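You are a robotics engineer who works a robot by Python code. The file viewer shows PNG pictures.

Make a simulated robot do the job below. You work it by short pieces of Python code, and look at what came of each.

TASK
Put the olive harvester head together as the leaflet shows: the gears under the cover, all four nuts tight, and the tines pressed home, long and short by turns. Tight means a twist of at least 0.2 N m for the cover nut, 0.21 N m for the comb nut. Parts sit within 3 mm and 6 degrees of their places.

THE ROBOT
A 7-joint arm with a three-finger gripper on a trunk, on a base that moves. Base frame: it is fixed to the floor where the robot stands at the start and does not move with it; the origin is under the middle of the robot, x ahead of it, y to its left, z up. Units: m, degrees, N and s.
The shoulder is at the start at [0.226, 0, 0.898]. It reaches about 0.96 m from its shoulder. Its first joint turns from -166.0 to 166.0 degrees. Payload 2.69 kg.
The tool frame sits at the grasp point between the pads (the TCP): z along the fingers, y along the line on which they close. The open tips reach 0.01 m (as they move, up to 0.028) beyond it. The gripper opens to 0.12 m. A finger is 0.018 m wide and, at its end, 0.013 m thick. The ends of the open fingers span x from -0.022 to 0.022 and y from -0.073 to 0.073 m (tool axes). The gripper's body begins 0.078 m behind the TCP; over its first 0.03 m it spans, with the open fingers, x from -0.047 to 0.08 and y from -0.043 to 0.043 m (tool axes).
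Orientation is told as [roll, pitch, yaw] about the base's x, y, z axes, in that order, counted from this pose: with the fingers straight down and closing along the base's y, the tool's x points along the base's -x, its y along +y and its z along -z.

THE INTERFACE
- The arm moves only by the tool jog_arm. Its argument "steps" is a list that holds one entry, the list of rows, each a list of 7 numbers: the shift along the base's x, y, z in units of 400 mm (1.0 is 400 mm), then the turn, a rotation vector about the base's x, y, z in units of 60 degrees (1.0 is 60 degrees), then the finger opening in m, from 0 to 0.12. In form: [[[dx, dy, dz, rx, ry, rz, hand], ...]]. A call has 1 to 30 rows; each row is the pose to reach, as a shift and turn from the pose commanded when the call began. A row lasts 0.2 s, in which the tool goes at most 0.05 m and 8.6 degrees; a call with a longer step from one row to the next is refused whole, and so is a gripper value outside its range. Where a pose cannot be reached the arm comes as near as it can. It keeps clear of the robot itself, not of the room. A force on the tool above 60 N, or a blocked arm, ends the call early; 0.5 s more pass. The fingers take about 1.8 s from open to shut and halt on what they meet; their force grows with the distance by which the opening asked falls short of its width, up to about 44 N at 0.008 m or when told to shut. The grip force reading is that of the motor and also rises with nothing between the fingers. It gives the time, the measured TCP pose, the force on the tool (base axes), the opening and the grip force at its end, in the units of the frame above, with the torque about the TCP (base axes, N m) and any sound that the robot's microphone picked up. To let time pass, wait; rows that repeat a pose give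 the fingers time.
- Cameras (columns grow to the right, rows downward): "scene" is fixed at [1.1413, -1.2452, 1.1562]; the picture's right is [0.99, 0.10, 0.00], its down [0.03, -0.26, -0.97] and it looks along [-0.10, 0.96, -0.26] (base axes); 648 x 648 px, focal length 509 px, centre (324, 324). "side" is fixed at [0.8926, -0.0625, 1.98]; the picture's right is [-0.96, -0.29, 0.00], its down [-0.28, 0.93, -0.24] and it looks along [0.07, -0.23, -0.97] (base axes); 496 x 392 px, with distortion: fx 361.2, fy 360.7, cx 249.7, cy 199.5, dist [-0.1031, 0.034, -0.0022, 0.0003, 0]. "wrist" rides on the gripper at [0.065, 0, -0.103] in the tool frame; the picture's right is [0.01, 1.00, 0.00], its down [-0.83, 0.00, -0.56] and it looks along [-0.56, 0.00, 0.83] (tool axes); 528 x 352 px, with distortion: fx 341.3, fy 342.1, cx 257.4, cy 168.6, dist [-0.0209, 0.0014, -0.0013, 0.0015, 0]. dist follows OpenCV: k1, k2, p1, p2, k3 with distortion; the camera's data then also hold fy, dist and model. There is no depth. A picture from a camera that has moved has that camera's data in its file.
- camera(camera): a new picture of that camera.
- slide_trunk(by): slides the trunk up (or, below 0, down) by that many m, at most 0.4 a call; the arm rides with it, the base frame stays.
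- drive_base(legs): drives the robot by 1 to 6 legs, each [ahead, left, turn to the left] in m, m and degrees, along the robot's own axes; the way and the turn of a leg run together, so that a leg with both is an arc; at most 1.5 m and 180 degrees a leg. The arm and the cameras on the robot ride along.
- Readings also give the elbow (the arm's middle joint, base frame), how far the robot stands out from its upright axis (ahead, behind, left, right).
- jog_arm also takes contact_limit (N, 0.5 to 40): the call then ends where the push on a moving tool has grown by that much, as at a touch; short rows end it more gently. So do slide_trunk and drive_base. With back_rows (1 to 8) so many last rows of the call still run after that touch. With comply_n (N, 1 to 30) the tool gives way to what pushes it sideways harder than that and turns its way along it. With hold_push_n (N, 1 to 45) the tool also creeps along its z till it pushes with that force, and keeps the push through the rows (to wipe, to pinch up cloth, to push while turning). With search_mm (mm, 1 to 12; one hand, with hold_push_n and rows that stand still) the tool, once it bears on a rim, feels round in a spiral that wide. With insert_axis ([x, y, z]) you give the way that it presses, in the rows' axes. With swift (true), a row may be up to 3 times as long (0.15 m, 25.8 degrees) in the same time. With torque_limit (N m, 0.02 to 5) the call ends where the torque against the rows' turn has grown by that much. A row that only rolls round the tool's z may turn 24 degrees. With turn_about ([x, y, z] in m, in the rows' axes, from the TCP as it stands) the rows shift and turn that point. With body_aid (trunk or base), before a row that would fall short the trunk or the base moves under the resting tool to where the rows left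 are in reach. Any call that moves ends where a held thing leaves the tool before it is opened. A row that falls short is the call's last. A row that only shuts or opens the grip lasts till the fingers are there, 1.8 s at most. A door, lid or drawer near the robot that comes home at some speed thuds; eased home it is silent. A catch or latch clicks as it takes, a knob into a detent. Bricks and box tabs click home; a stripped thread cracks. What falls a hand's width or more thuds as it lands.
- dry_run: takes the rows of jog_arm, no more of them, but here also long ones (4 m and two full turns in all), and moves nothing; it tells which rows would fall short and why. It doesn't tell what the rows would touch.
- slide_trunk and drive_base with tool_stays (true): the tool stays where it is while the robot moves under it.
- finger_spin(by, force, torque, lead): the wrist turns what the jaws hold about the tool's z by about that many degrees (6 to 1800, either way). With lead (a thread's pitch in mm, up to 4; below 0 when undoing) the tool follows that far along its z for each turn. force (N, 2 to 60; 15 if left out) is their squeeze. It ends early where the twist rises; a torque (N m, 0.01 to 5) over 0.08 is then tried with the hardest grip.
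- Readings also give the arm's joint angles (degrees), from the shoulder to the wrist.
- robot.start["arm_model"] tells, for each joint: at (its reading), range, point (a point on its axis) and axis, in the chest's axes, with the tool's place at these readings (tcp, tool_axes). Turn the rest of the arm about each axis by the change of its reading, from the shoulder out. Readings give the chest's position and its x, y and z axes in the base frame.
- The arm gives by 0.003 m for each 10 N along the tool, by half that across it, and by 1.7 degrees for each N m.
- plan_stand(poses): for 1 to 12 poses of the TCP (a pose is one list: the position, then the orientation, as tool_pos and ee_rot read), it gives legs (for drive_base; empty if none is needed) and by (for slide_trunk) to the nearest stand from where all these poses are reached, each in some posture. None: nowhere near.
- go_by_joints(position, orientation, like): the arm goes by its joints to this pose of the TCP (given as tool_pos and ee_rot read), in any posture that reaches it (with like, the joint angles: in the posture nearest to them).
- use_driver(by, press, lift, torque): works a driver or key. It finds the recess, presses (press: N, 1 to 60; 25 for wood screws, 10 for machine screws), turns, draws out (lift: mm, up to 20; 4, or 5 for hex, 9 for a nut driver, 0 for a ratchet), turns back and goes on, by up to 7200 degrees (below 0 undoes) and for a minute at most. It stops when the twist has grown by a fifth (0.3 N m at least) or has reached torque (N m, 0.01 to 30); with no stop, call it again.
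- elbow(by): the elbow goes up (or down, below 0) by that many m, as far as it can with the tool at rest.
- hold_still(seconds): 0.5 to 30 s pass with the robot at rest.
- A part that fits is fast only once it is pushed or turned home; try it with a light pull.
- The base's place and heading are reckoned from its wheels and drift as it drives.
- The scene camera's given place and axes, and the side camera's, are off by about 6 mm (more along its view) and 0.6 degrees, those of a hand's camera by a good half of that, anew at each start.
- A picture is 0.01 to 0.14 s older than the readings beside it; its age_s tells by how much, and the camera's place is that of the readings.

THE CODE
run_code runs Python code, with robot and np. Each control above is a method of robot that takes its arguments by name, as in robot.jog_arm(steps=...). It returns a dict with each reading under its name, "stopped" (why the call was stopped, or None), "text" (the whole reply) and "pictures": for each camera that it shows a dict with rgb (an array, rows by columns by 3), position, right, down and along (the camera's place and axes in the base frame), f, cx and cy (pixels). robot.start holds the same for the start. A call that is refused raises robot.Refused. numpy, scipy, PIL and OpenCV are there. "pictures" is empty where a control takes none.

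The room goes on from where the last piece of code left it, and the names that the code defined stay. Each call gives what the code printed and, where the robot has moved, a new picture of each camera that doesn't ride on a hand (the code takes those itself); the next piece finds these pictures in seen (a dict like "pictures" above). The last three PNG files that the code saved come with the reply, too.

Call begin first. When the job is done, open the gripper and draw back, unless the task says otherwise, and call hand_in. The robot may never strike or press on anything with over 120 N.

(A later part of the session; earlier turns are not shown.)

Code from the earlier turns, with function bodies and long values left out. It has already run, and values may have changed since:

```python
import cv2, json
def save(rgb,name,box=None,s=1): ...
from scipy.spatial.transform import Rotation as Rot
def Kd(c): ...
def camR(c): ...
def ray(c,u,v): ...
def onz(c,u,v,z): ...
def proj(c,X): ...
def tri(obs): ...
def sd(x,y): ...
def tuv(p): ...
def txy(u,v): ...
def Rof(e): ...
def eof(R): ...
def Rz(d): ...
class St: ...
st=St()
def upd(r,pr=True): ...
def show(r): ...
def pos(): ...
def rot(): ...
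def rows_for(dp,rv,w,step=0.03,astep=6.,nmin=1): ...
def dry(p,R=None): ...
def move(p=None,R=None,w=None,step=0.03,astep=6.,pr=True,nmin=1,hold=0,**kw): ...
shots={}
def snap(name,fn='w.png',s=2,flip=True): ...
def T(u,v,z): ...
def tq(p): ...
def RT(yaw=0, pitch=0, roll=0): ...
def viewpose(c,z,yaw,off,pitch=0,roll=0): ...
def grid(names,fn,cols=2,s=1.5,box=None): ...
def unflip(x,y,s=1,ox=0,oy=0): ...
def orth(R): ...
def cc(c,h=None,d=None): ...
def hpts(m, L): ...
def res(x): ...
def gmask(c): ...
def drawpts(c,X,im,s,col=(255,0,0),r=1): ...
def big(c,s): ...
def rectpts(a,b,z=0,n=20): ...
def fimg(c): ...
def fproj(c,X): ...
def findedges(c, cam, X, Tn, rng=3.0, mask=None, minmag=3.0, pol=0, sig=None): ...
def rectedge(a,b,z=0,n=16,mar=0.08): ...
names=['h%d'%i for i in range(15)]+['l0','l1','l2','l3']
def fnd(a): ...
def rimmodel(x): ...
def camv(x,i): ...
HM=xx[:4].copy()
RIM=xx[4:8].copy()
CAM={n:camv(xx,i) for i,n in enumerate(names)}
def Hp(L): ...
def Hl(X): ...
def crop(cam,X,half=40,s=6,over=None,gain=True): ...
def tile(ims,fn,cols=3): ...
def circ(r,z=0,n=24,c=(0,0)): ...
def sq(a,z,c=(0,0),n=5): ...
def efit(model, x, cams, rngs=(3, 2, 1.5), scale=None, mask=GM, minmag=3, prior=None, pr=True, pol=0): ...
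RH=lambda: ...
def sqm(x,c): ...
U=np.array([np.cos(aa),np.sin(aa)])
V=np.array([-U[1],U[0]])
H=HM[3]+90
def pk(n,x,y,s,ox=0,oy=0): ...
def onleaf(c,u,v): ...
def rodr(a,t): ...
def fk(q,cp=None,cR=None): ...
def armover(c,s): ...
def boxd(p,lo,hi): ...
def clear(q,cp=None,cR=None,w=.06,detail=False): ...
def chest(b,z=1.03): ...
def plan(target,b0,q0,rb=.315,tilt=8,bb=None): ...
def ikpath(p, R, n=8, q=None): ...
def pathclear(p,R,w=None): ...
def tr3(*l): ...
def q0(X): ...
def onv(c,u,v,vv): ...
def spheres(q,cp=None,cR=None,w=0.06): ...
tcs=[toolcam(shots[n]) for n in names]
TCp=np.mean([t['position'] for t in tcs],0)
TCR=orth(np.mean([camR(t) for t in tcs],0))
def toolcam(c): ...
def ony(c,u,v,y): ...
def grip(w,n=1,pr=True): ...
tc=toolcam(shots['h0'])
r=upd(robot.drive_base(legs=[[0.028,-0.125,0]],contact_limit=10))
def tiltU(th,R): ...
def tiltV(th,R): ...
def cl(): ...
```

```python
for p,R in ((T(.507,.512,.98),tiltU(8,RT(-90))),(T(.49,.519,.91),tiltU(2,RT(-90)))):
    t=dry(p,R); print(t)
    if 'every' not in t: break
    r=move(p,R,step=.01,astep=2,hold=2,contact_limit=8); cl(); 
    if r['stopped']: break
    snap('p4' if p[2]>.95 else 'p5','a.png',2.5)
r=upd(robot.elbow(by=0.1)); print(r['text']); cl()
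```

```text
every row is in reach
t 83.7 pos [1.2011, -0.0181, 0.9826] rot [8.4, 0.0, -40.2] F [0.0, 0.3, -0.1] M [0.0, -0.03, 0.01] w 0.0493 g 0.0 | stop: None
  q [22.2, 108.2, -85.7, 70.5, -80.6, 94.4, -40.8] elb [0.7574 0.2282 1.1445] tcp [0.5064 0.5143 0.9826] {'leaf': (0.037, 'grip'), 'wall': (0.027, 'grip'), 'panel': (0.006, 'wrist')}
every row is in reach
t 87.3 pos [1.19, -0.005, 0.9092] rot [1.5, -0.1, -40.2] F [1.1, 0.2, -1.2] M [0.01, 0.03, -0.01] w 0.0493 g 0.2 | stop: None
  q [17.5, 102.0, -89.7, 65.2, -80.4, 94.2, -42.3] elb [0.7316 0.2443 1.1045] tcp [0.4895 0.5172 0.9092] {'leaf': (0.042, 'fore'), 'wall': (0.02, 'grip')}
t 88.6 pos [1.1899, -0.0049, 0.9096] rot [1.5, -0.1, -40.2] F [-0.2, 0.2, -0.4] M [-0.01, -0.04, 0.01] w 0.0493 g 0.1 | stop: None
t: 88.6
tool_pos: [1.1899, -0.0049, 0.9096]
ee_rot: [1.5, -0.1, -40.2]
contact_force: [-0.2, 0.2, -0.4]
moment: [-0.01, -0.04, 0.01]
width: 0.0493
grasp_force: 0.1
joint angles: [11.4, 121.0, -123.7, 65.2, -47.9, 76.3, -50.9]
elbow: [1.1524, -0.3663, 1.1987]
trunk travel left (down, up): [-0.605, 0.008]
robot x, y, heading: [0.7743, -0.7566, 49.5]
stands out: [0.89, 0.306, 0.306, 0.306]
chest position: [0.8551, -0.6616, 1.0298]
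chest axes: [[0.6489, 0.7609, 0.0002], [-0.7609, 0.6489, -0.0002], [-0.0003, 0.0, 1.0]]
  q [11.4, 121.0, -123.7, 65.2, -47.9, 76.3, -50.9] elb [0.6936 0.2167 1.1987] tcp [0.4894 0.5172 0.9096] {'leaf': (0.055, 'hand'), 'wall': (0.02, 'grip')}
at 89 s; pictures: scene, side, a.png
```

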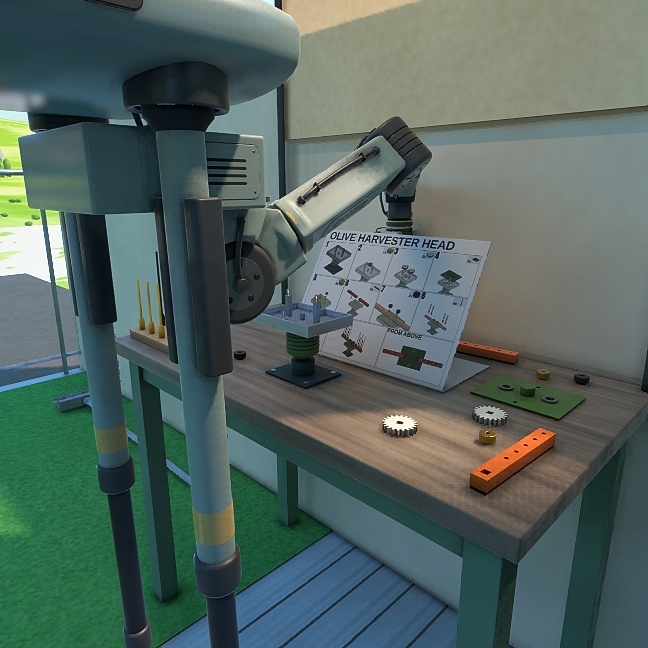

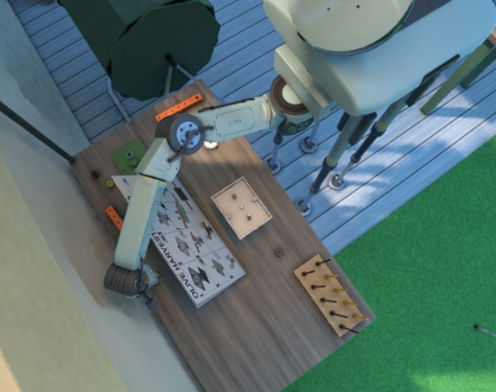

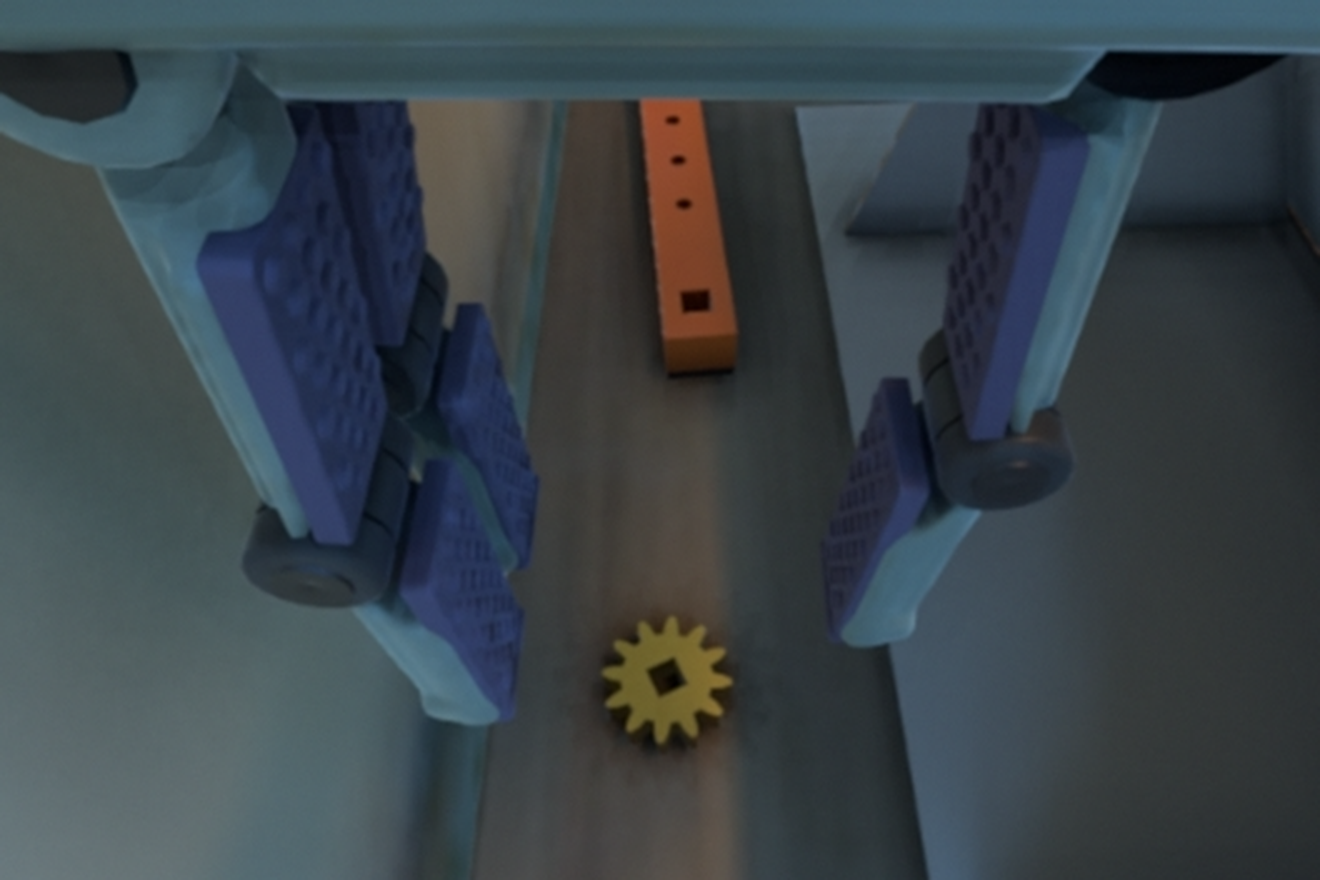

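```python
for n in ('p3','p4','p5'): CAM[n]=cc(shots[n])
def rectify(cam,C,ex,ey,half=.03,n=500,gain=True,over=None):
    g=np.linspace(-half,half,n); X=np.array(C)+g[None,:,None]*np.array(ex)-g[:,None,None]*np.array(ey)
    p=fproj(cam,X.reshape(-1,3)).reshape(n,n,2).astype(np.float32); im=cv2.remap(cam['rgb'],p[...,0],p[...,1],cv2.INTER_CUBIC).astype(np.float32)
    if gain: lo,hi=np.percentile(im,0.5),np.percentile(im,99.7); im=np.clip((im-lo)/(hi-lo+1e-6),0,1)*255
    im=np.ascontiguousarray(im.astype(np.uint8))
    if over is not None:
        for q in np.atleast_2d(over):
            # where the point appears on this plane
            nn=np.cross(ex,ey); o=cam['position']; w=q-o; q=o+w*((np.array(C)-o)@nn)/(w@nn); d=q-C
            cv2.circle(im,(int(((d@ex)/half+1)/2*(n-1)*8),int((1-(d@ey)/half)/2*(n-1)*8)),10,(255,0,0),-1,cv2.LINE_AA,3)
    return im
U3=lambda: np.r_[U,0]; V3=lambda: np.r_[V,0]
X,e=tri([pk('p3',749,851,2.5),pk('p5',666,677,2.5)]); print(tq(X),e)
X=onz(*pk('p5',666,677,2.5),.7945); print(tq(X))
tile([rectify(CAM[n],X,U3(),V3(),.025) for n in ('p4','p5')],'a.png',2)
```

```text
[0.5079 0.5227 0.7859] [0.4, 0.4]
[0.5047 0.522  0.7945]
at 89 s; pictures: a.png
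```

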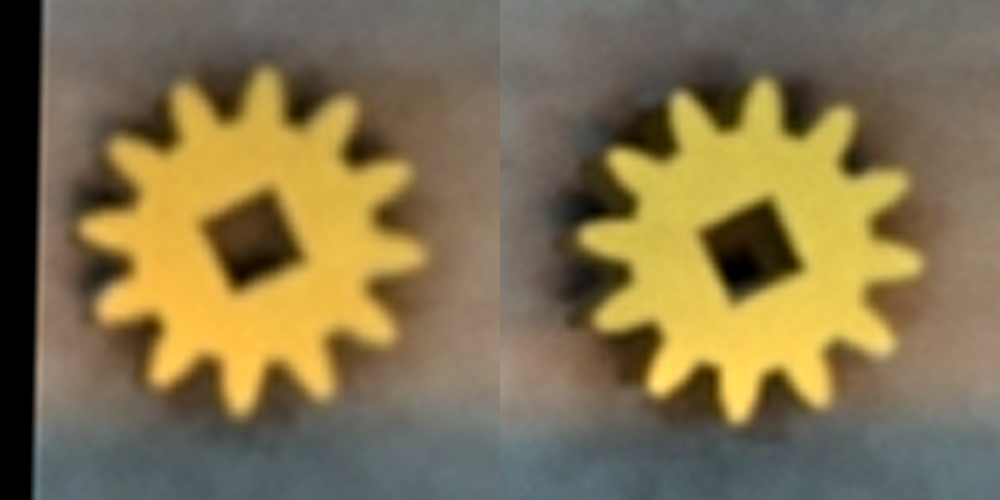

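```python
def gearL(N,r1,w1,r2,w2,hs,ph=0.):
    X=[];Tn=[]
    for k in range(N):
        Q=Rz(360/N*k+ph)
        for s_ in (-1,1):
            a=np.array([r1,s_*w1,0]); b=np.array([r2,s_*w2,0]); t=(b-a)/np.linalg.norm(b-a)
            for f in (0,.5,1): X.append(Q@(a+(b-a)*f)); Tn.append(Q@t)
    A,Ta=rectedge(hs,hs,0,4,.22)
    return np.vstack([X,A]),np.vstack([Tn,Ta])
def pinm(x,c,sh=None):
    sh=x[4:7] if sh is None else sh
    X,Tn=gearL(12,.0135,sh[0],.016,sh[1],sh[2]); Q=Rz(H-90+x[3]); return T(*x[:3])+X@Q.T,Tn@Q.T
x=efit(pinm,[.5047,.522,.7945,25.7,.002,.0012,.0042],[CAM['p5']],(2,1.5,1),[.001,.001,.001,2,.0003,.0003,.0003],None,prior=[.01,.01,.0001,10,.002,.002,.002])
PINSH=x[4:7]; pinx=x[:4].copy()
p,R=T(pinx[0],pinx[1],.865),RT(pinx[3]-90)
print(dry(p,R))
r=move(p,R,step=.008,astep=3,hold=2,contact_limit=8); cl()
r=upd(robot.elbow(by=0.1)); cl()
c=cc(snap('p6','a.png',2.5)); CAM['p6']=c
x=efit(lambda x,c:pinm(x,c,PINSH),pinx,[c],(3,2,1),[.001,.001,.001,2],None)
x=efit(lambda x,c:pinm(x,c,PINSH),pinx,[c,CAM['p5'],CAM['p4']],(3,2,1),[.001,.001,.001,2],None)
```

```text
fit [ 0.5048  0.522   0.7945 25.3209  0.002   0.0014  0.004 ] n 88 med 0.07
every row is in reach
t 91.0 pos [1.2045, -0.0109, 0.8637] rot [0.1, -0.1, -14.4] F [0.3, 0.7, -0.6] M [0.01, 0.0, 0.02] w 0.0493 g 0.0 | stop: None
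  q [15.9, 110.6, -111.9, 65.0, -61.9, 80.2, -73.4] elb [0.7231 0.2391 1.1433] tcp [0.5044 0.522  0.8637] {'leaf': (0.032, 'fore'), 'wall': (0.014, 'grip')}
t 92.2 pos [1.2043, -0.0108, 0.8641] rot [0.2, -0.1, -14.5] F [0.9, 0.2, -0.7] M [0.01, -0.02, 0.01] w 0.0493 g 0.1 | stop: None
  q [5.9, 123.0, -140.5, 65.0, -34.9, 68.9, -83.8] elb [0.6675 0.2145 1.202 ] tcp [0.5042 0.522  0.8641] {'leaf': (0.047, 'fore'), 'wall': (0.014, 'grip')}
fit [ 0.5042  0.5221  0.7941 25.0847] n 88 med 0.13
fit [ 0.5047  0.5221  0.7944 25.2691] n 258 med 0.45
at 92 s; pictures: scene, side, a.png
```

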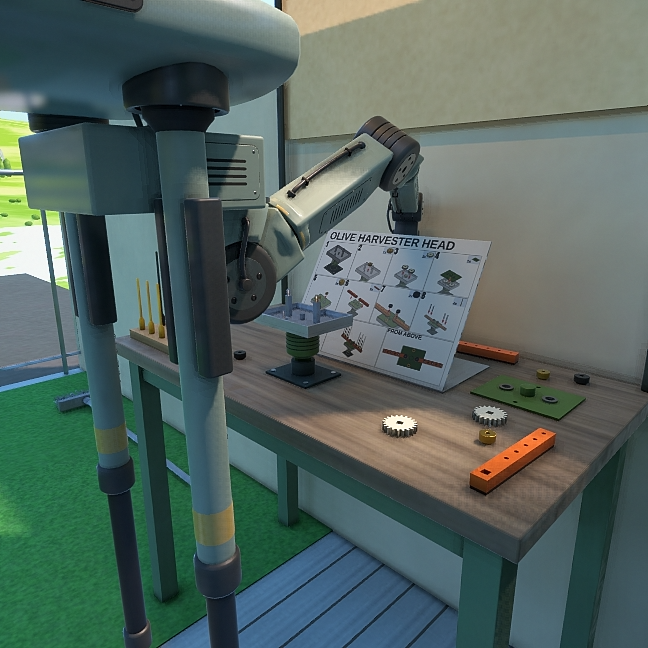

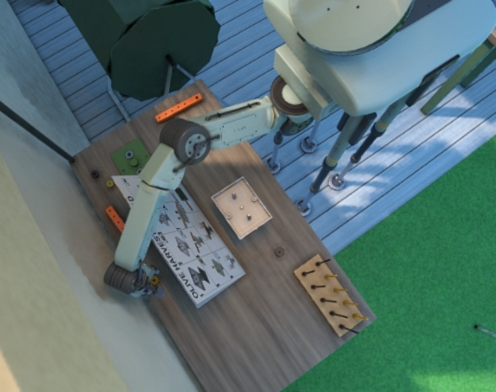

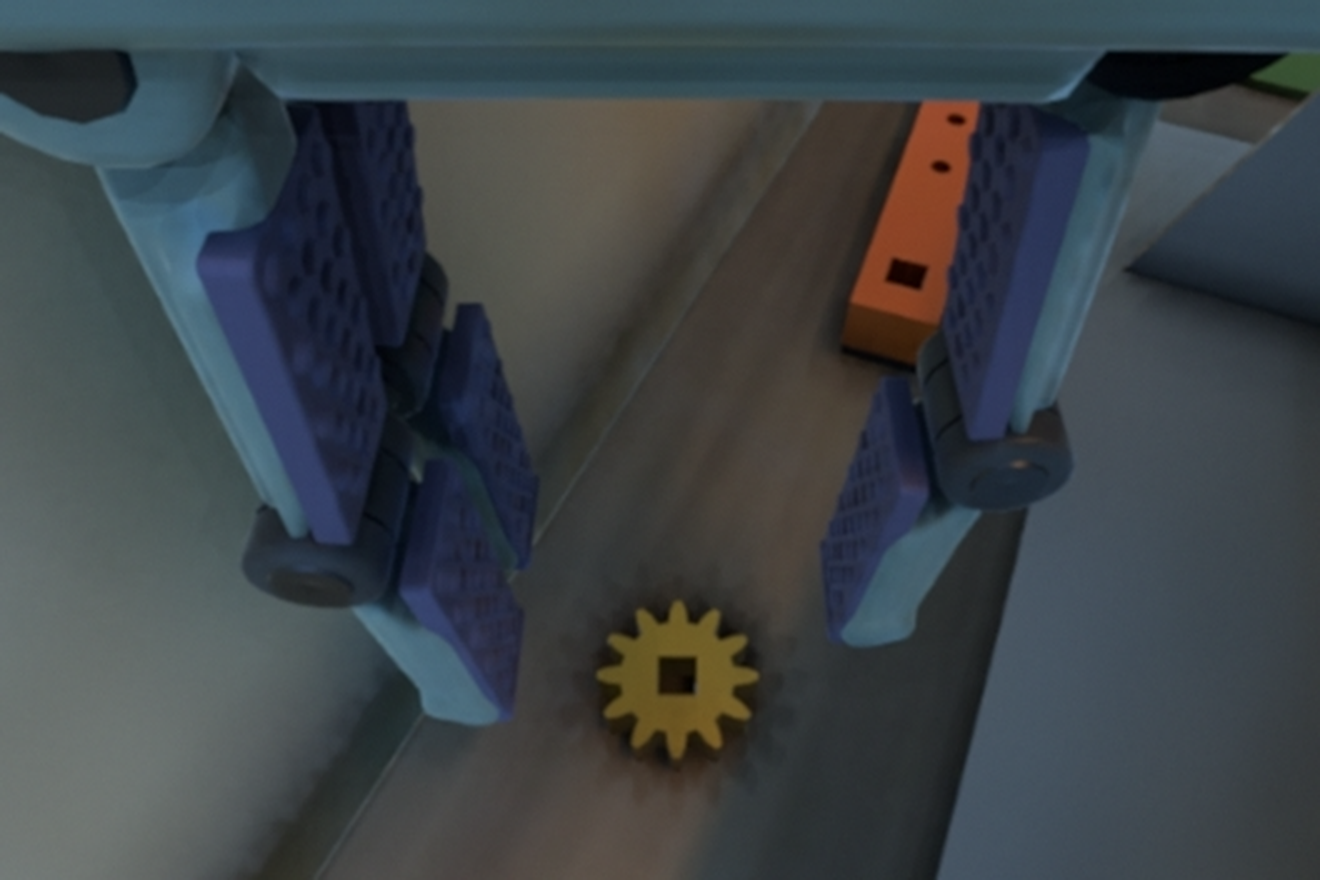

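```python
Rg=RT(25.2-90); pg=T(0.5045,0.5221,0)-Rg[:,1]*0.001
for z in (.845,.83,.82,.8135):
    r=move([pg[0],pg[1],z],Rg,step=.005,contact_limit=4,pr=False); cl()
    if r['stopped']: break
    if clear(st.r['joint angles'],w=.05,detail=True)['leaf'][0]<0.002: print('near'); break
    r=upd(robot.elbow(by=0.1),False); cl()
c=cc(snap('p7','a.png',2.5))
def pint(x,c):
    X,Tn=gearL(12,.0135,PINSH[0],.016,PINSH[1],PINSH[2]); Q=Rz(x[3]); return x[:3]+X@Q.T,Tn@Q.T
def totool(X): return rot().T@(np.array(X)-pos())
x=efit(pint,np.r_[totool(T(.5045,.5221,.7943)),0],[toolcam(shots['p7'])],(3,2,1),[.001,.001,.001,2],None)
save(robot.camera(camera='scene')['pictures']['scene']['rgb'],'b.png',(320,130,480,290),6)
```

```text
q [8.2, 119.8, -135.9, 65.3, -40.1, 69.0, -81.1] elb [0.6837 0.2226 1.1852] tcp [0.5046 0.5224 0.8456] {'leaf': (0.032, 'fore'), 'wall': (0.013, 'grip')}
  q [3.6, 122.9, -146.3, 65.4, -30.4, 65.9, -85.7] elb [0.6604 0.2153 1.1984] tcp [0.505  0.5225 0.8453] {'leaf': (0.034, 'fore'), 'wall': (0.015, 'grip')}
  q [6.4, 119.9, -140.1, 65.9, -37.2, 66.2, -82.2] elb [0.6741 0.2236 1.1848] tcp [0.5045 0.5209 0.8277] {'leaf': (0.019, 'fore'), 'wall': (0.015, 'grip')}
  q [4.1, 121.4, -145.2, 66.0, -32.4, 64.5, -84.5] elb [0.6629 0.2239 1.1926] tcp [0.5047 0.5209 0.8276] {'leaf': (0.021, 'fore'), 'wall': (0.015, 'grip')}
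  q [4.9, 120.6, -143.5, 66.7, -35.0, 64.1, -83.0] elb [0.6672 0.2228 1.1871] tcp [0.504  0.5218 0.8187] {'leaf': (0.014, 'fore'), 'wall': (0.016, 'grip'), 'table': (0.058, 'grip')}
  q [5.0, 120.6, -143.5, 66.7, -34.9, 64.1, -83.0] elb [0.6672 0.2228 1.1871] tcp [0.504  0.5217 0.8189] {'leaf': (0.015, 'fore'), 'wall': (0.016, 'grip'), 'table': (0.058, 'grip')}
  q [6.8, 119.1, -140.1, 66.5, -38.0, 65.1, -81.9] elb [0.6752 0.228  1.177 ] tcp [0.5065 0.5213 0.8151] {'leaf': (0.011, 'fore'), 'wall': (0.015, 'grip'), 'table': (0.055, 'grip')}
  q [4.0, 120.7, -145.9, 66.5, -32.4, 63.3, -84.6] elb [0.6612 0.2232 1.1873] tcp [0.5063 0.5214 0.8163] {'leaf': (0.013, 'fore'), 'wall': (0.016, 'grip'), 'table': (0.055, 'grip')}
fit [0.0002 0.0019 0.0232 0.0266] n 88 med 0.15
at 99 s; pictures: scene, side, a.png, b.png
```

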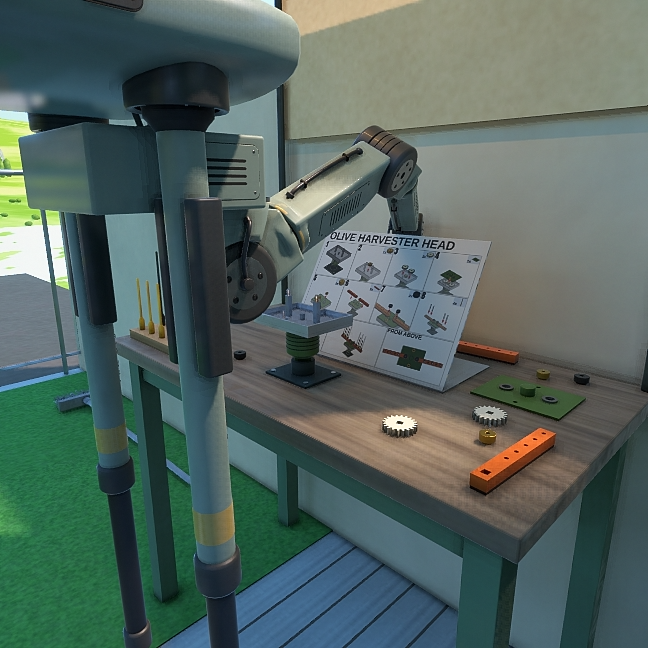

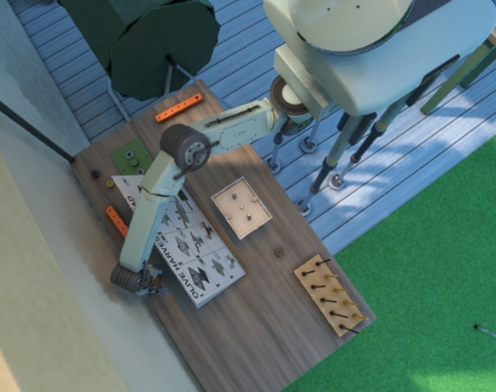

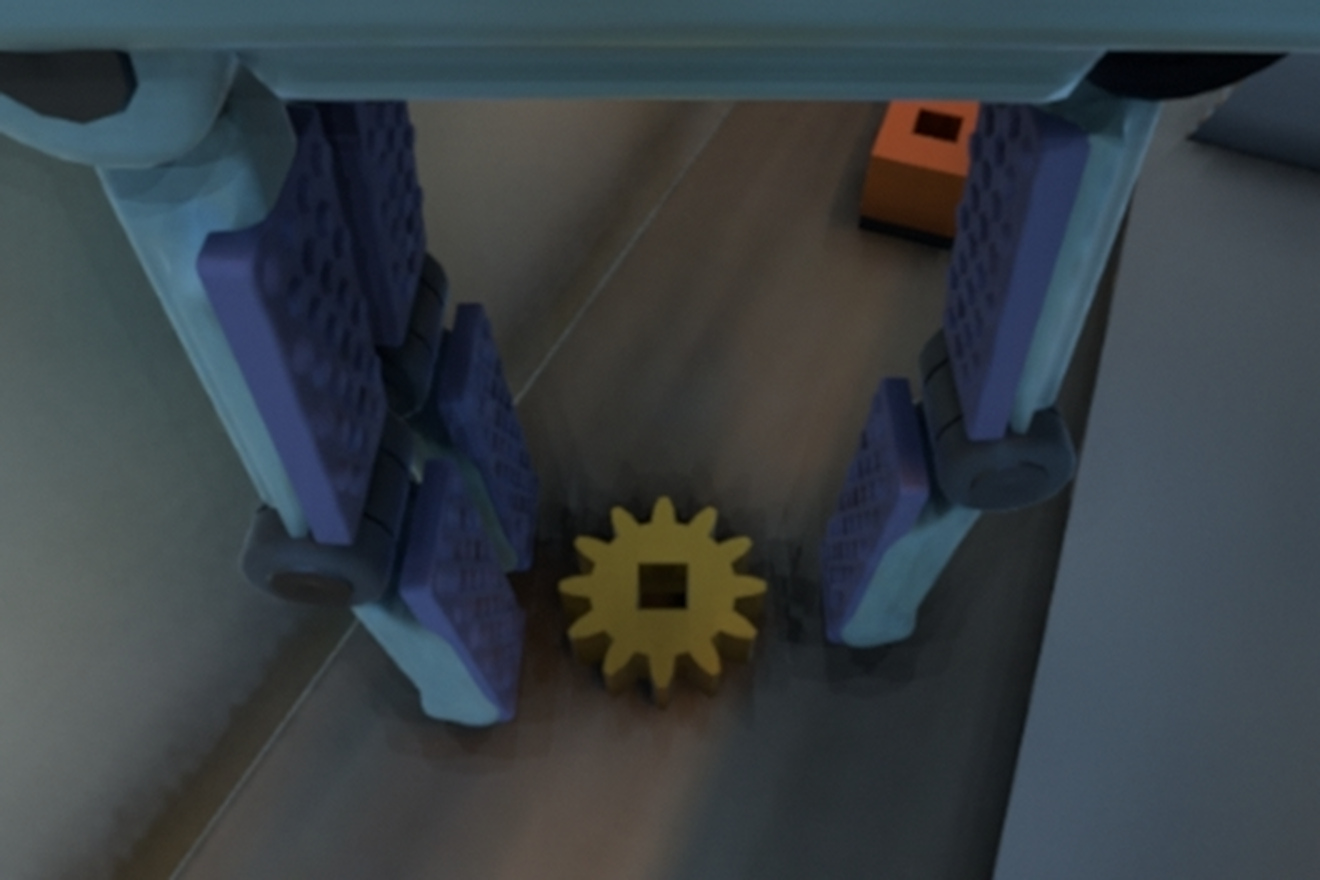

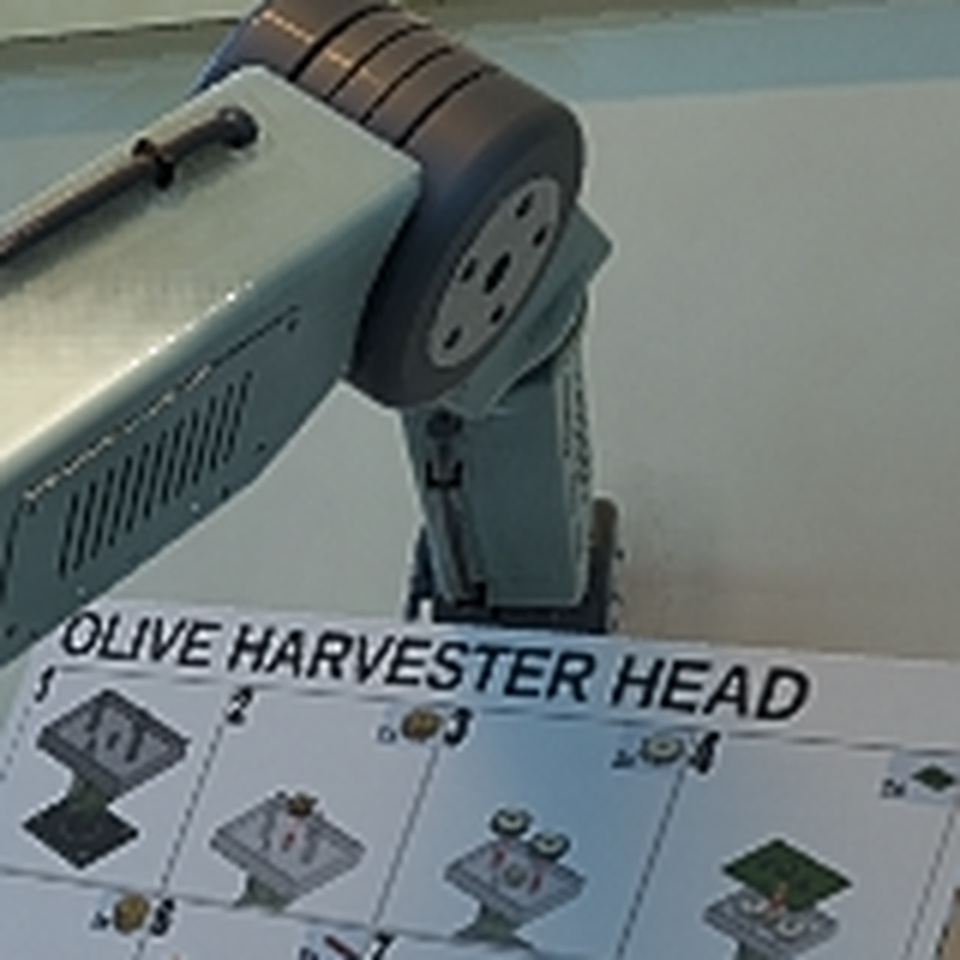

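```python
def rel(dp=(0,0,0),rv=(0,0,0),w=None,step=.01,astep=4.,hold=0,nmin=1,pr=True,**kw):
    if w is not None: st.w=w
    rows=rows_for(np.array(dp,float),np.array(rv,float),st.w,step,astep,nmin); rows+= [rows[-1]]*hold
    r=upd(robot.jog_arm(steps=[rows],**kw),pr)
    ex=[l for l in r['text'].split('\n') if l.split(':')[0] not in STD]
    if ex: print('   >>',ex)
    return r
STD=set(['t','tool_pos','ee_rot','contact_force','moment','width','grasp_force','joint angles','elbow','trunk travel left (down, up)','robot x, y, heading','stands out','chest position','chest axes',"joints allow a turn about the tool's z of"])
r=rel(rot()@np.array([0,.0006,.0045]),step=.002,contact_limit=3); cl()
r=rel(w=.038); r=rel(w=.026,hold=2)
c=snap('p8','a.png',2.5)
x=efit(pint,[0,.001,.0187,0],[toolcam(c)],(3,2,1),[.001,.001,.001,2],None)
```

```text
t 100.0 pos [1.2039, -0.0126, 0.8126] rot [0.1, 0.2, -14.9] F [-0.5, -0.1, 0.2] M [0.01, 0.0, -0.04] w 0.0493 g 0.1 | stop: None
  q [6.2, 119.0, -141.1, 66.6, -37.3, 64.4, -82.1] elb [0.6736 0.2262 1.1784] tcp [0.505  0.5203 0.8126] {'leaf': (0.008, 'fore'), 'wall': (0.016, 'grip'), 'table': (0.05, 'grip')}
t 100.6 pos [1.205, -0.0131, 0.8133] rot [0.1, 0.2, -14.9] F [0.2, 0.5, 0.0] M [0.02, -0.01, -0.02] w 0.0375 g 0.0 | stop: None
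   >> ['mean force: [-0.11, -0.27, -0.31]']
t 101.8 pos [1.205, -0.0131, 0.8133] rot [0.1, 0.2, -14.9] F [-0.1, -0.1, 0.3] M [0.03, 0.0, 0.03] w 0.0324 g 25.4 | stop: None
   >> ['mean force: [0.29, 0.17, 0.14]']
fit [-0.      0.0008  0.0199  0.2756] n 87 med 0.13
at 102 s; pictures: scene, side, a.png
```

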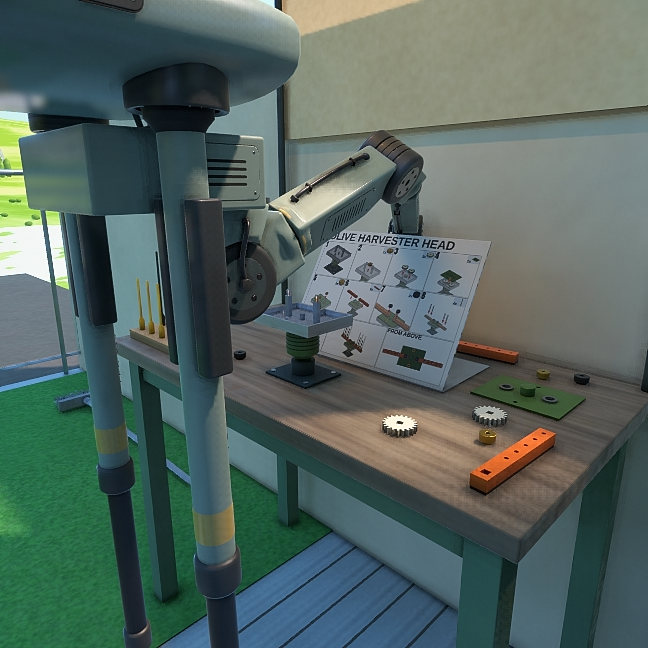

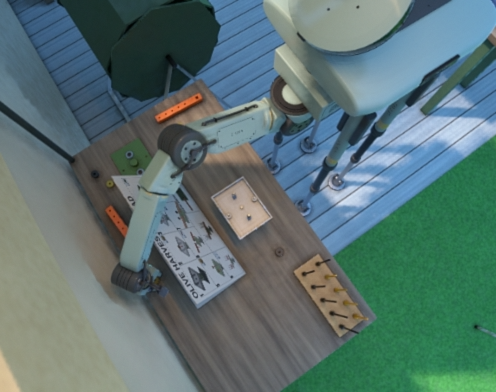

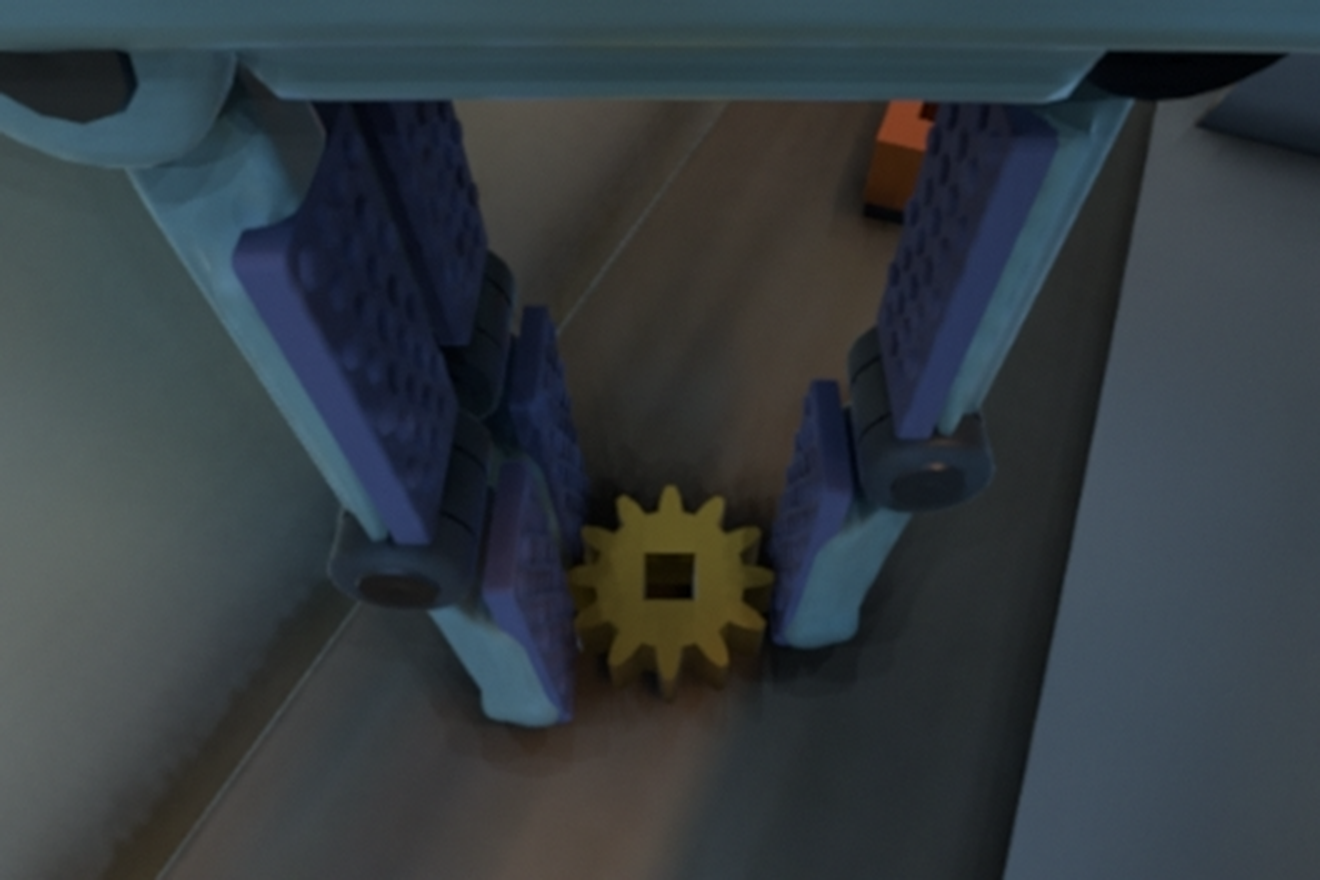

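```python
r=rel([0,0,.03],step=.008,pr=False); cl()
r=upd(robot.elbow(by=0.1),False)
for p,R in ((T(.504,.519,.90),RT(-85)),(T(.507,.510,.98),tiltU(8,RT(-90))),(T(.507,.500,1.07),tiltU(10,RT(-90))),(T(.51,.485,1.115),tiltU(10,RT(-90))),(T(.525,.33,1.115),tiltU(3,RT(-90)))):
    t=dry(p,R)
    if 'every' not in t: print(t); break
    r=move(p,R,step=.012,astep=4); cl()
    if r['stopped']: break
c=snap('p9','a.png',2.5)
x=efit(pint,[0,.001,.0199,0],[toolcam(c)],(3,2,1),[.001,.001,.001,2],None)
```

```text
q [9.8, 118.7, -132.9, 66.3, -43.3, 69.3, -79.6] elb [0.6924 0.2236 1.182 ] tcp [0.5071 0.5216 0.8409] {'leaf': (0.027, 'fore'), 'wall': (0.016, 'grip')}
t 105.4 pos [1.2019, -0.0124, 0.9011] rot [-0.3, 0.1, -35.1] F [0.2, 0.2, -0.1] M [0.0, -0.02, -0.01] w 0.0324 g 25.4 | stop: None
  q [8.2, 123.8, -134.2, 63.5, -38.2, 74.5, -61.7] elb [0.6781 0.2123 1.2085] tcp [0.5034 0.5192 0.9011] {'wall': (0.019, 'wrist')}
t 107.3 pos [1.1962, -0.0207, 0.9805] rot [8.1, -0.3, -40.2] F [-0.3, 0.3, -0.6] M [-0.03, -0.01, -0.01] w 0.0324 g 25.6 | stop: None
  q [20.1, 124.3, -109.3, 71.6, -57.5, 79.7, -45.6] elb [0.7333 0.1938 1.2214] tcp [0.5044 0.5092 0.9805] {'leaf': (0.031, 'grip'), 'wall': (0.042, 'grip'), 'panel': (0.012, 'wrist')}
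t 109.4 pos [1.1947, -0.0293, 1.0698] rot [9.9, 0.2, -40.3] F [0.5, -0.4, -1.4] M [0.02, 0.04, 0.02] w 0.0324 g 26.3 | stop: None
  q [21.9, 123.7, -95.1, 66.3, -63.9, 91.7, -45.3] elb [0.7385 0.1911 1.2269] tcp [0.5088 0.5016 1.0698] {'leaf': (0.051, 'grip'), 'wall': (0.051, 'grip'), 'panel': (0.016, 'wrist')}
t 110.9 pos [1.185, -0.0431, 1.1167] rot [10.2, -0.3, -40.4] F [-0.1, -0.2, -1.2] M [0.02, -0.03, 0.03] w 0.0324 g 25.5 | stop: None
  q [21.8, 124.6, -88.7, 63.9, -66.3, 98.7, -45.0] elb [0.7355 0.1848 1.2314] tcp [0.5102 0.4848 1.1167] {'panel': (0.03, 'grip')}
t 113.9 pos [1.0966, -0.171, 1.114] rot [3.0, 0.0, -39.9] F [-0.5, -0.3, 0.4] M [0.01, 0.0, 0.01] w 0.0324 g 26.1 | stop: None
  q [38.7, 120.3, -67.0, 93.9, -59.4, 106.3, -24.6] elb [0.8223 0.1559 1.2223] tcp [0.5251 0.3301 1.114 ] {}
fit [-0.0025  0.0008  0.0253  0.1687] n 63 med 0.18
at 114 s; pictures: scene, side, a.png
```

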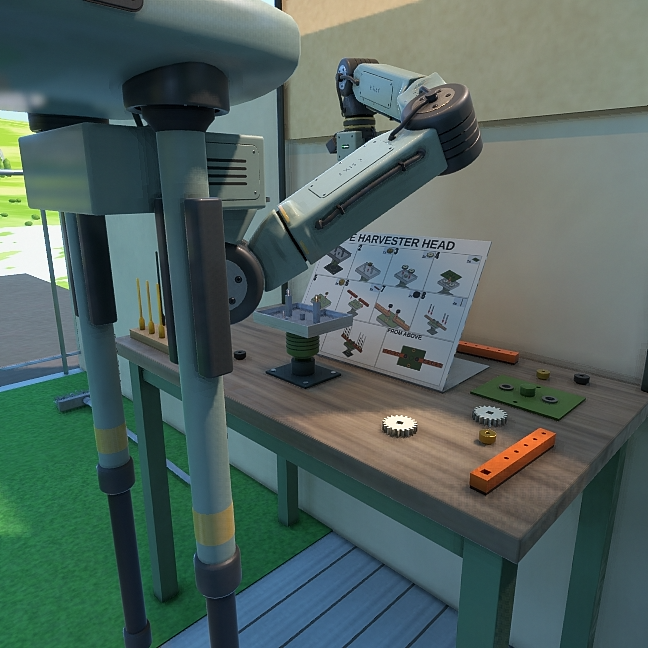

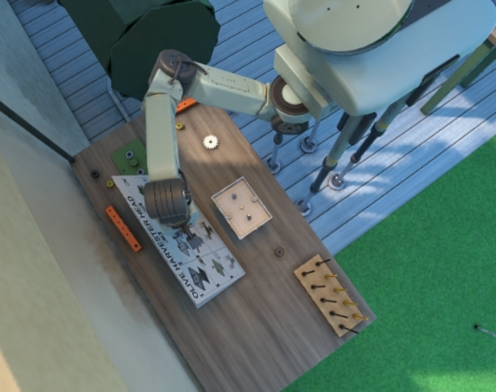

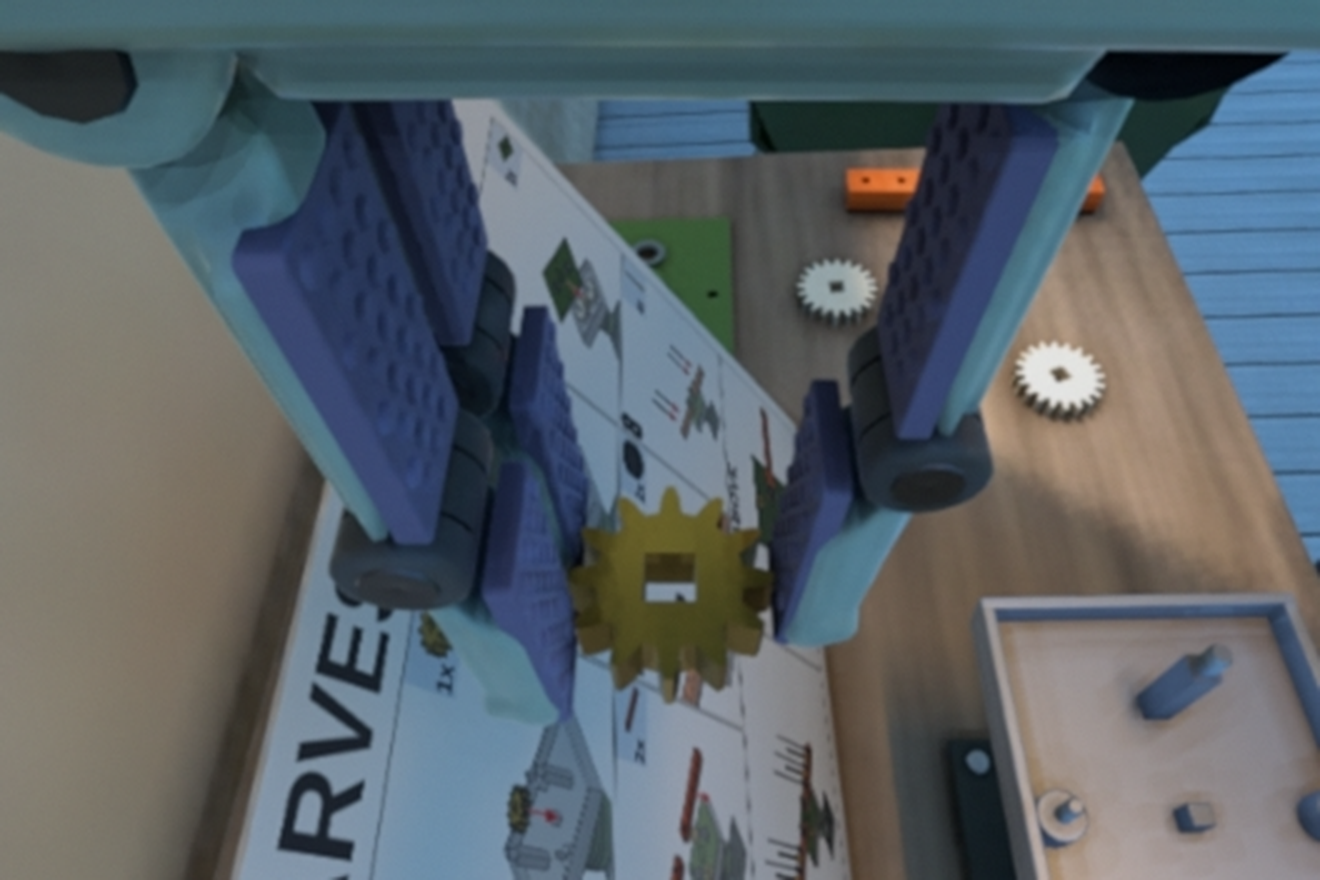

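```python
for p,R in ((T(.525,.20,1.03),RT(-90)),(T(.525,.165,.99),RT(-90))):
    t=dry(p,R); print(t)
    if 'every' not in t: break
    r=move(p,R,step=.02,hold=2); cl()
print(r['text'])
c=snap('q0','a.png',2.5)
print(dry(T(.525,.165,.925),RT(-90)))
```

```text
every row is in reach
t 116.0 pos [1.0133, -0.2705, 1.031] rot [0.0, 0.1, -40.0] F [0.0, -0.3, -0.6] M [-0.01, -0.01, -0.01] w 0.0324 g 26.0 | stop: None
  q [46.8, 113.0, -60.2, 122.9, -54.1, 99.7, -4.9] elb [0.8747 0.1418 1.1833] tcp [0.5255 0.2003 1.031 ] {}
every row is in reach
t 117.1 pos [0.9899, -0.2982, 0.9899] rot [0.0, 0.2, -40.0] F [-0.5, 0.1, -0.7] M [-0.01, 0.01, 0.01] w 0.0324 g 25.6 | stop: None
  q [48.2, 111.2, -61.5, 132.3, -55.3, 94.6, 0.6] elb [0.8844 0.1395 1.1732] tcp [0.5255 0.164  0.9899] {'housing': (0.057, 'grip')}
t: 117.1
tool_pos: [0.9899, -0.2982, 0.9899]
ee_rot: [0.0, 0.2, -40.0]
contact_force: [-0.5, 0.1, -0.7]
mean force: [-0.45, 0.11, -1.1]
moment: [-0.01, 0.01, 0.01]
width: 0.0324
grasp_force: 25.6
joint angles: [48.2, 111.2, -61.5, 132.3, -55.3, 94.6, 0.6]
elbow: [1.2485, -0.5483, 1.1732]
joints allow a turn about the tool's z of: [180.0, -180.0]
trunk travel left (down, up): [-0.605, 0.008]
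robot x, y, heading: [0.7743, -0.7566, 49.5]
stands out: [0.558, 0.306, 0.306, 0.306]
chest position: [0.8544, -0.6621, 1.028]
chest axes: [[0.6489, 0.7609, 0.0], [-0.7609, 0.6489, 0.0], [0.0001, 0.0, 1.0]]
every row is in reach
at 117 s; pictures: scene, side, a.png
```

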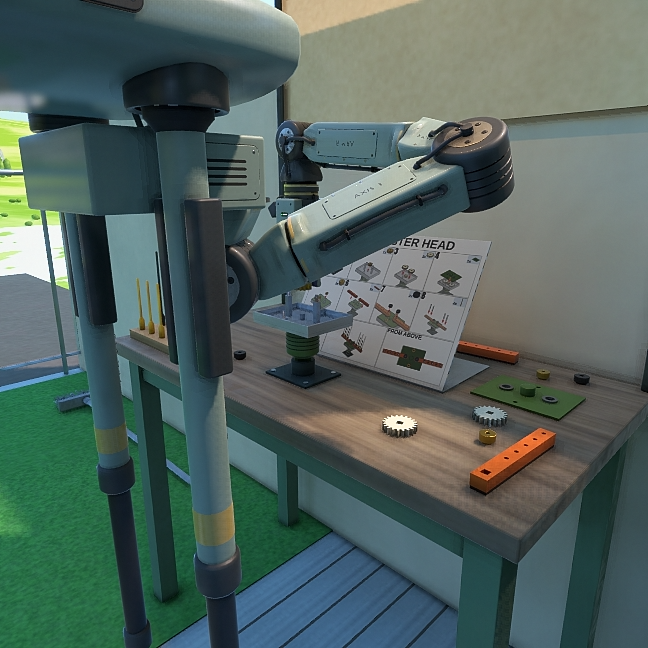

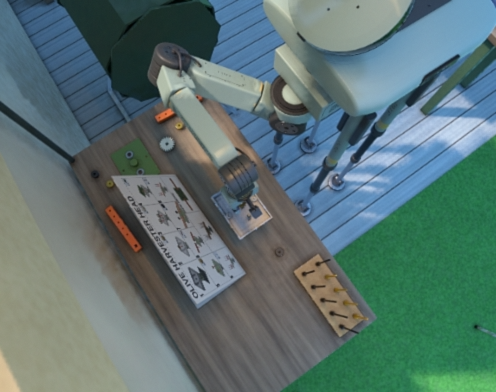

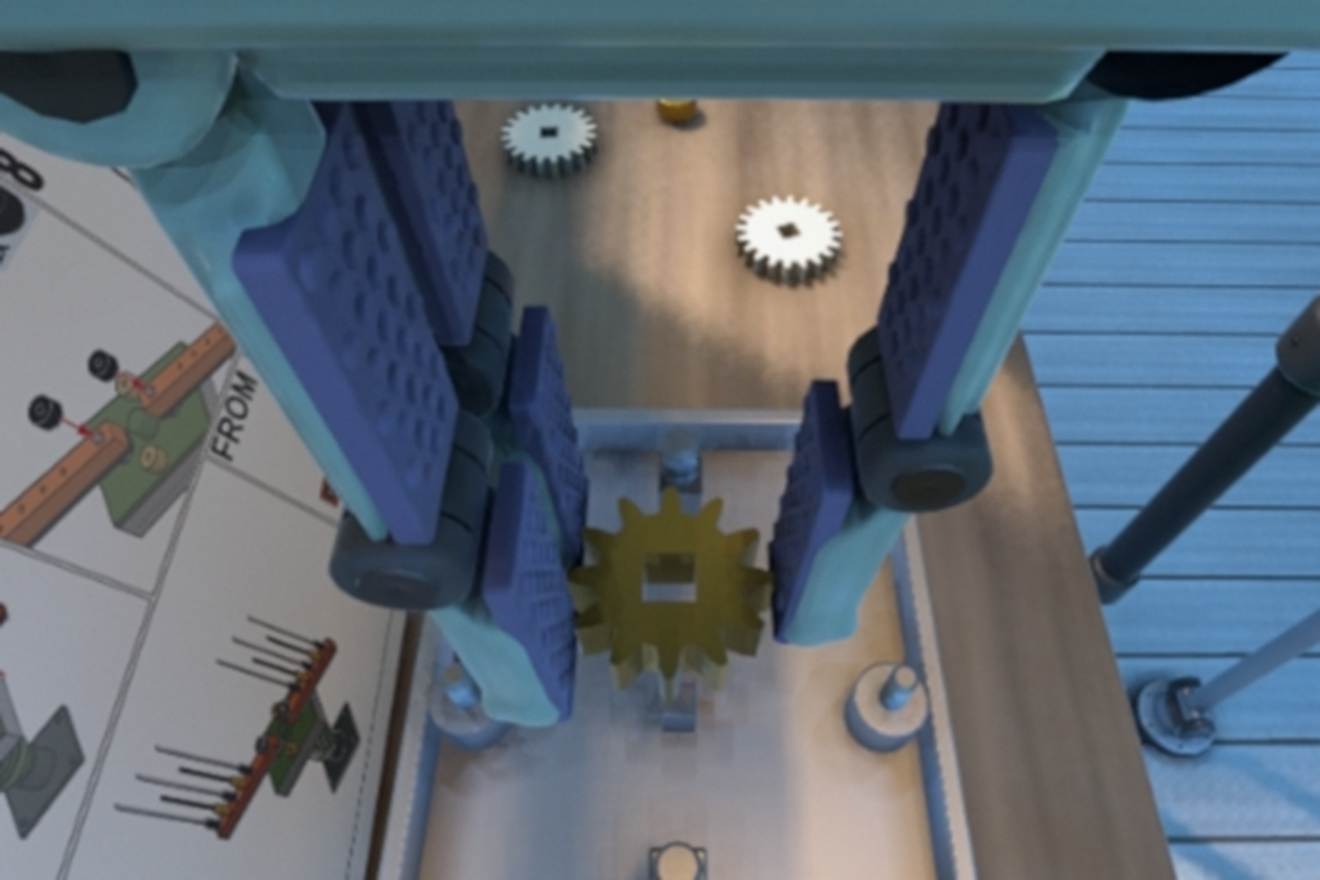

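```python
import itertools
def tipz(w): return float(np.interp(w,[0,.012,.035,.055,.07,.09,.12],[.026,.027,.028,.027,.0245,.0185,.0075]))
def fmask(w,extra=(),grow=2):
    tc=toolcam(shots['h0']); m=np.ones((352,528),np.uint8); h=w/2; tz=tipz(w); dz=tz-.028
    def box(xs,ys,zs): return np.array(list(itertools.product(xs,ys,zs)),float)
    parts=list(extra)
    for s_,xs in ((1,(-.023,.023)),(-1,(-.009,.011))):
        parts.append(box(xs,(s_*(h-.001),s_*(h+.015)),(-.012+dz,tz+.001)))
        kn=box((xs[0]-.001,xs[1]+.001),(s_*(h+.002),s_*(h+.021)),(-.028+dz,-.008+dz)); parts.append(kn)
        parts.append(np.vstack([box(xs,(s_*(h+.002),s_*(h+.018)),(-.02+dz,)),box(xs,(s_*.016,s_*.038),(-.075,))]))
    for b in parts: cv2.fillConvexPoly(m,cv2.convexHull(fproj(tc,b).round().astype(np.int32)),0)
    m[352-43:]=0; m[352-70:,528-100:]=0
    return cv2.erode(m,np.ones((2*grow+1,2*grow+1),np.uint8))
def cyl(r,z0,z1,c=(0,0)): return np.vstack([circ(r,z0,16,c)[0],circ(r,z1,16,c)[0]])
def housL(parts=('rim','boss','shaft','stub')):
    L=[]
    if 'rim' in parts: L+=[rectedge(RIM[0],RIM[1],0,24,.04),rectedge(RIM[2],RIM[3],0,24,.04)]
    if 'boss' in parts: L+=[circ(.0082,0,20,(0,s_*.047)) for s_ in (-1,1)]+[circ(.003,.0127,10,(0,s_*.047)) for s_ in (-1,1)]
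    if 'shaft' in parts: L+=[circ(.004,.0407,14,(s_*.04,0)) for s_ in (-1,1)]
    if 'stub' in parts: L+=[rectedge(.0039,.0039,-.0005,3,.25)]
    return np.vstack([l[0] for l in L]),np.vstack([l[1] for l in L])
def posem(L):
    def f(x,c): Q=Rz(x[3]); return x[:3]+L[0]@Q.T,L[1]@Q.T
    return f
def overlay(c,X,mask=None,s=2.5,fn='a.png',box=None,col=(255,0,0)):
    im=big(c,s)
    if mask is not None:
        mm=cv2.resize(np.ascontiguousarray(mask[::-1,::-1]),None,fx=s,fy=s,interpolation=cv2.INTER_NEAREST); im[mm==0]=(im[mm==0]*0.7).astype(np.uint8)
    drawpts(c,X,im,s,col); save(im,fn,box)
SC=[.001,.001,.001,1]
c=cc(shots['q0']); M=fmask(.0324,[cyl(.018,.019,.033,(0,.0008))])
hx=efit(posem(housL()),HM,[c],(6,4,3,2,1.5),SC,M); print(tq(hx),hx[3]-HM[3])
def pinh(x,c):
    X,Tn=gearL(12,.0135,PINSH[0],.016,PINSH[1],PINSH[2]); Q=Rz(x[2]); keep=(X[:,0]<-0.008)|(np.abs(X[:,:2]).max(1)<.005)
    return np.r_[x[:2],.0199]+X[keep]@Q.T,Tn[keep]@Q.T
for n in ('p8','p9','q0'): ph=efit(pinh,[0,.001,0],[toolcam(shots[n])],(1.5,1),[.001,.001,2],None)
overlay(c,np.vstack([posem(housL())(hx,c)[0],c['tp']+pinh(ph,c)[0]@c['tR'].T]),M)
```

```text
fit [  0.9892  -0.2974   0.9091 -40.1214] n 104 med 0.38
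[0.5244 0.1641 0.9091] 0.00812312296253026
fit [0.     0.0009 0.5554] n 40 med 0.17
fit [0.0004 0.0008 0.2052] n 34 med 0.32
fit [0.0004 0.001  0.6167] n 34 med 0.27
at 117 s; pictures: a.png
```

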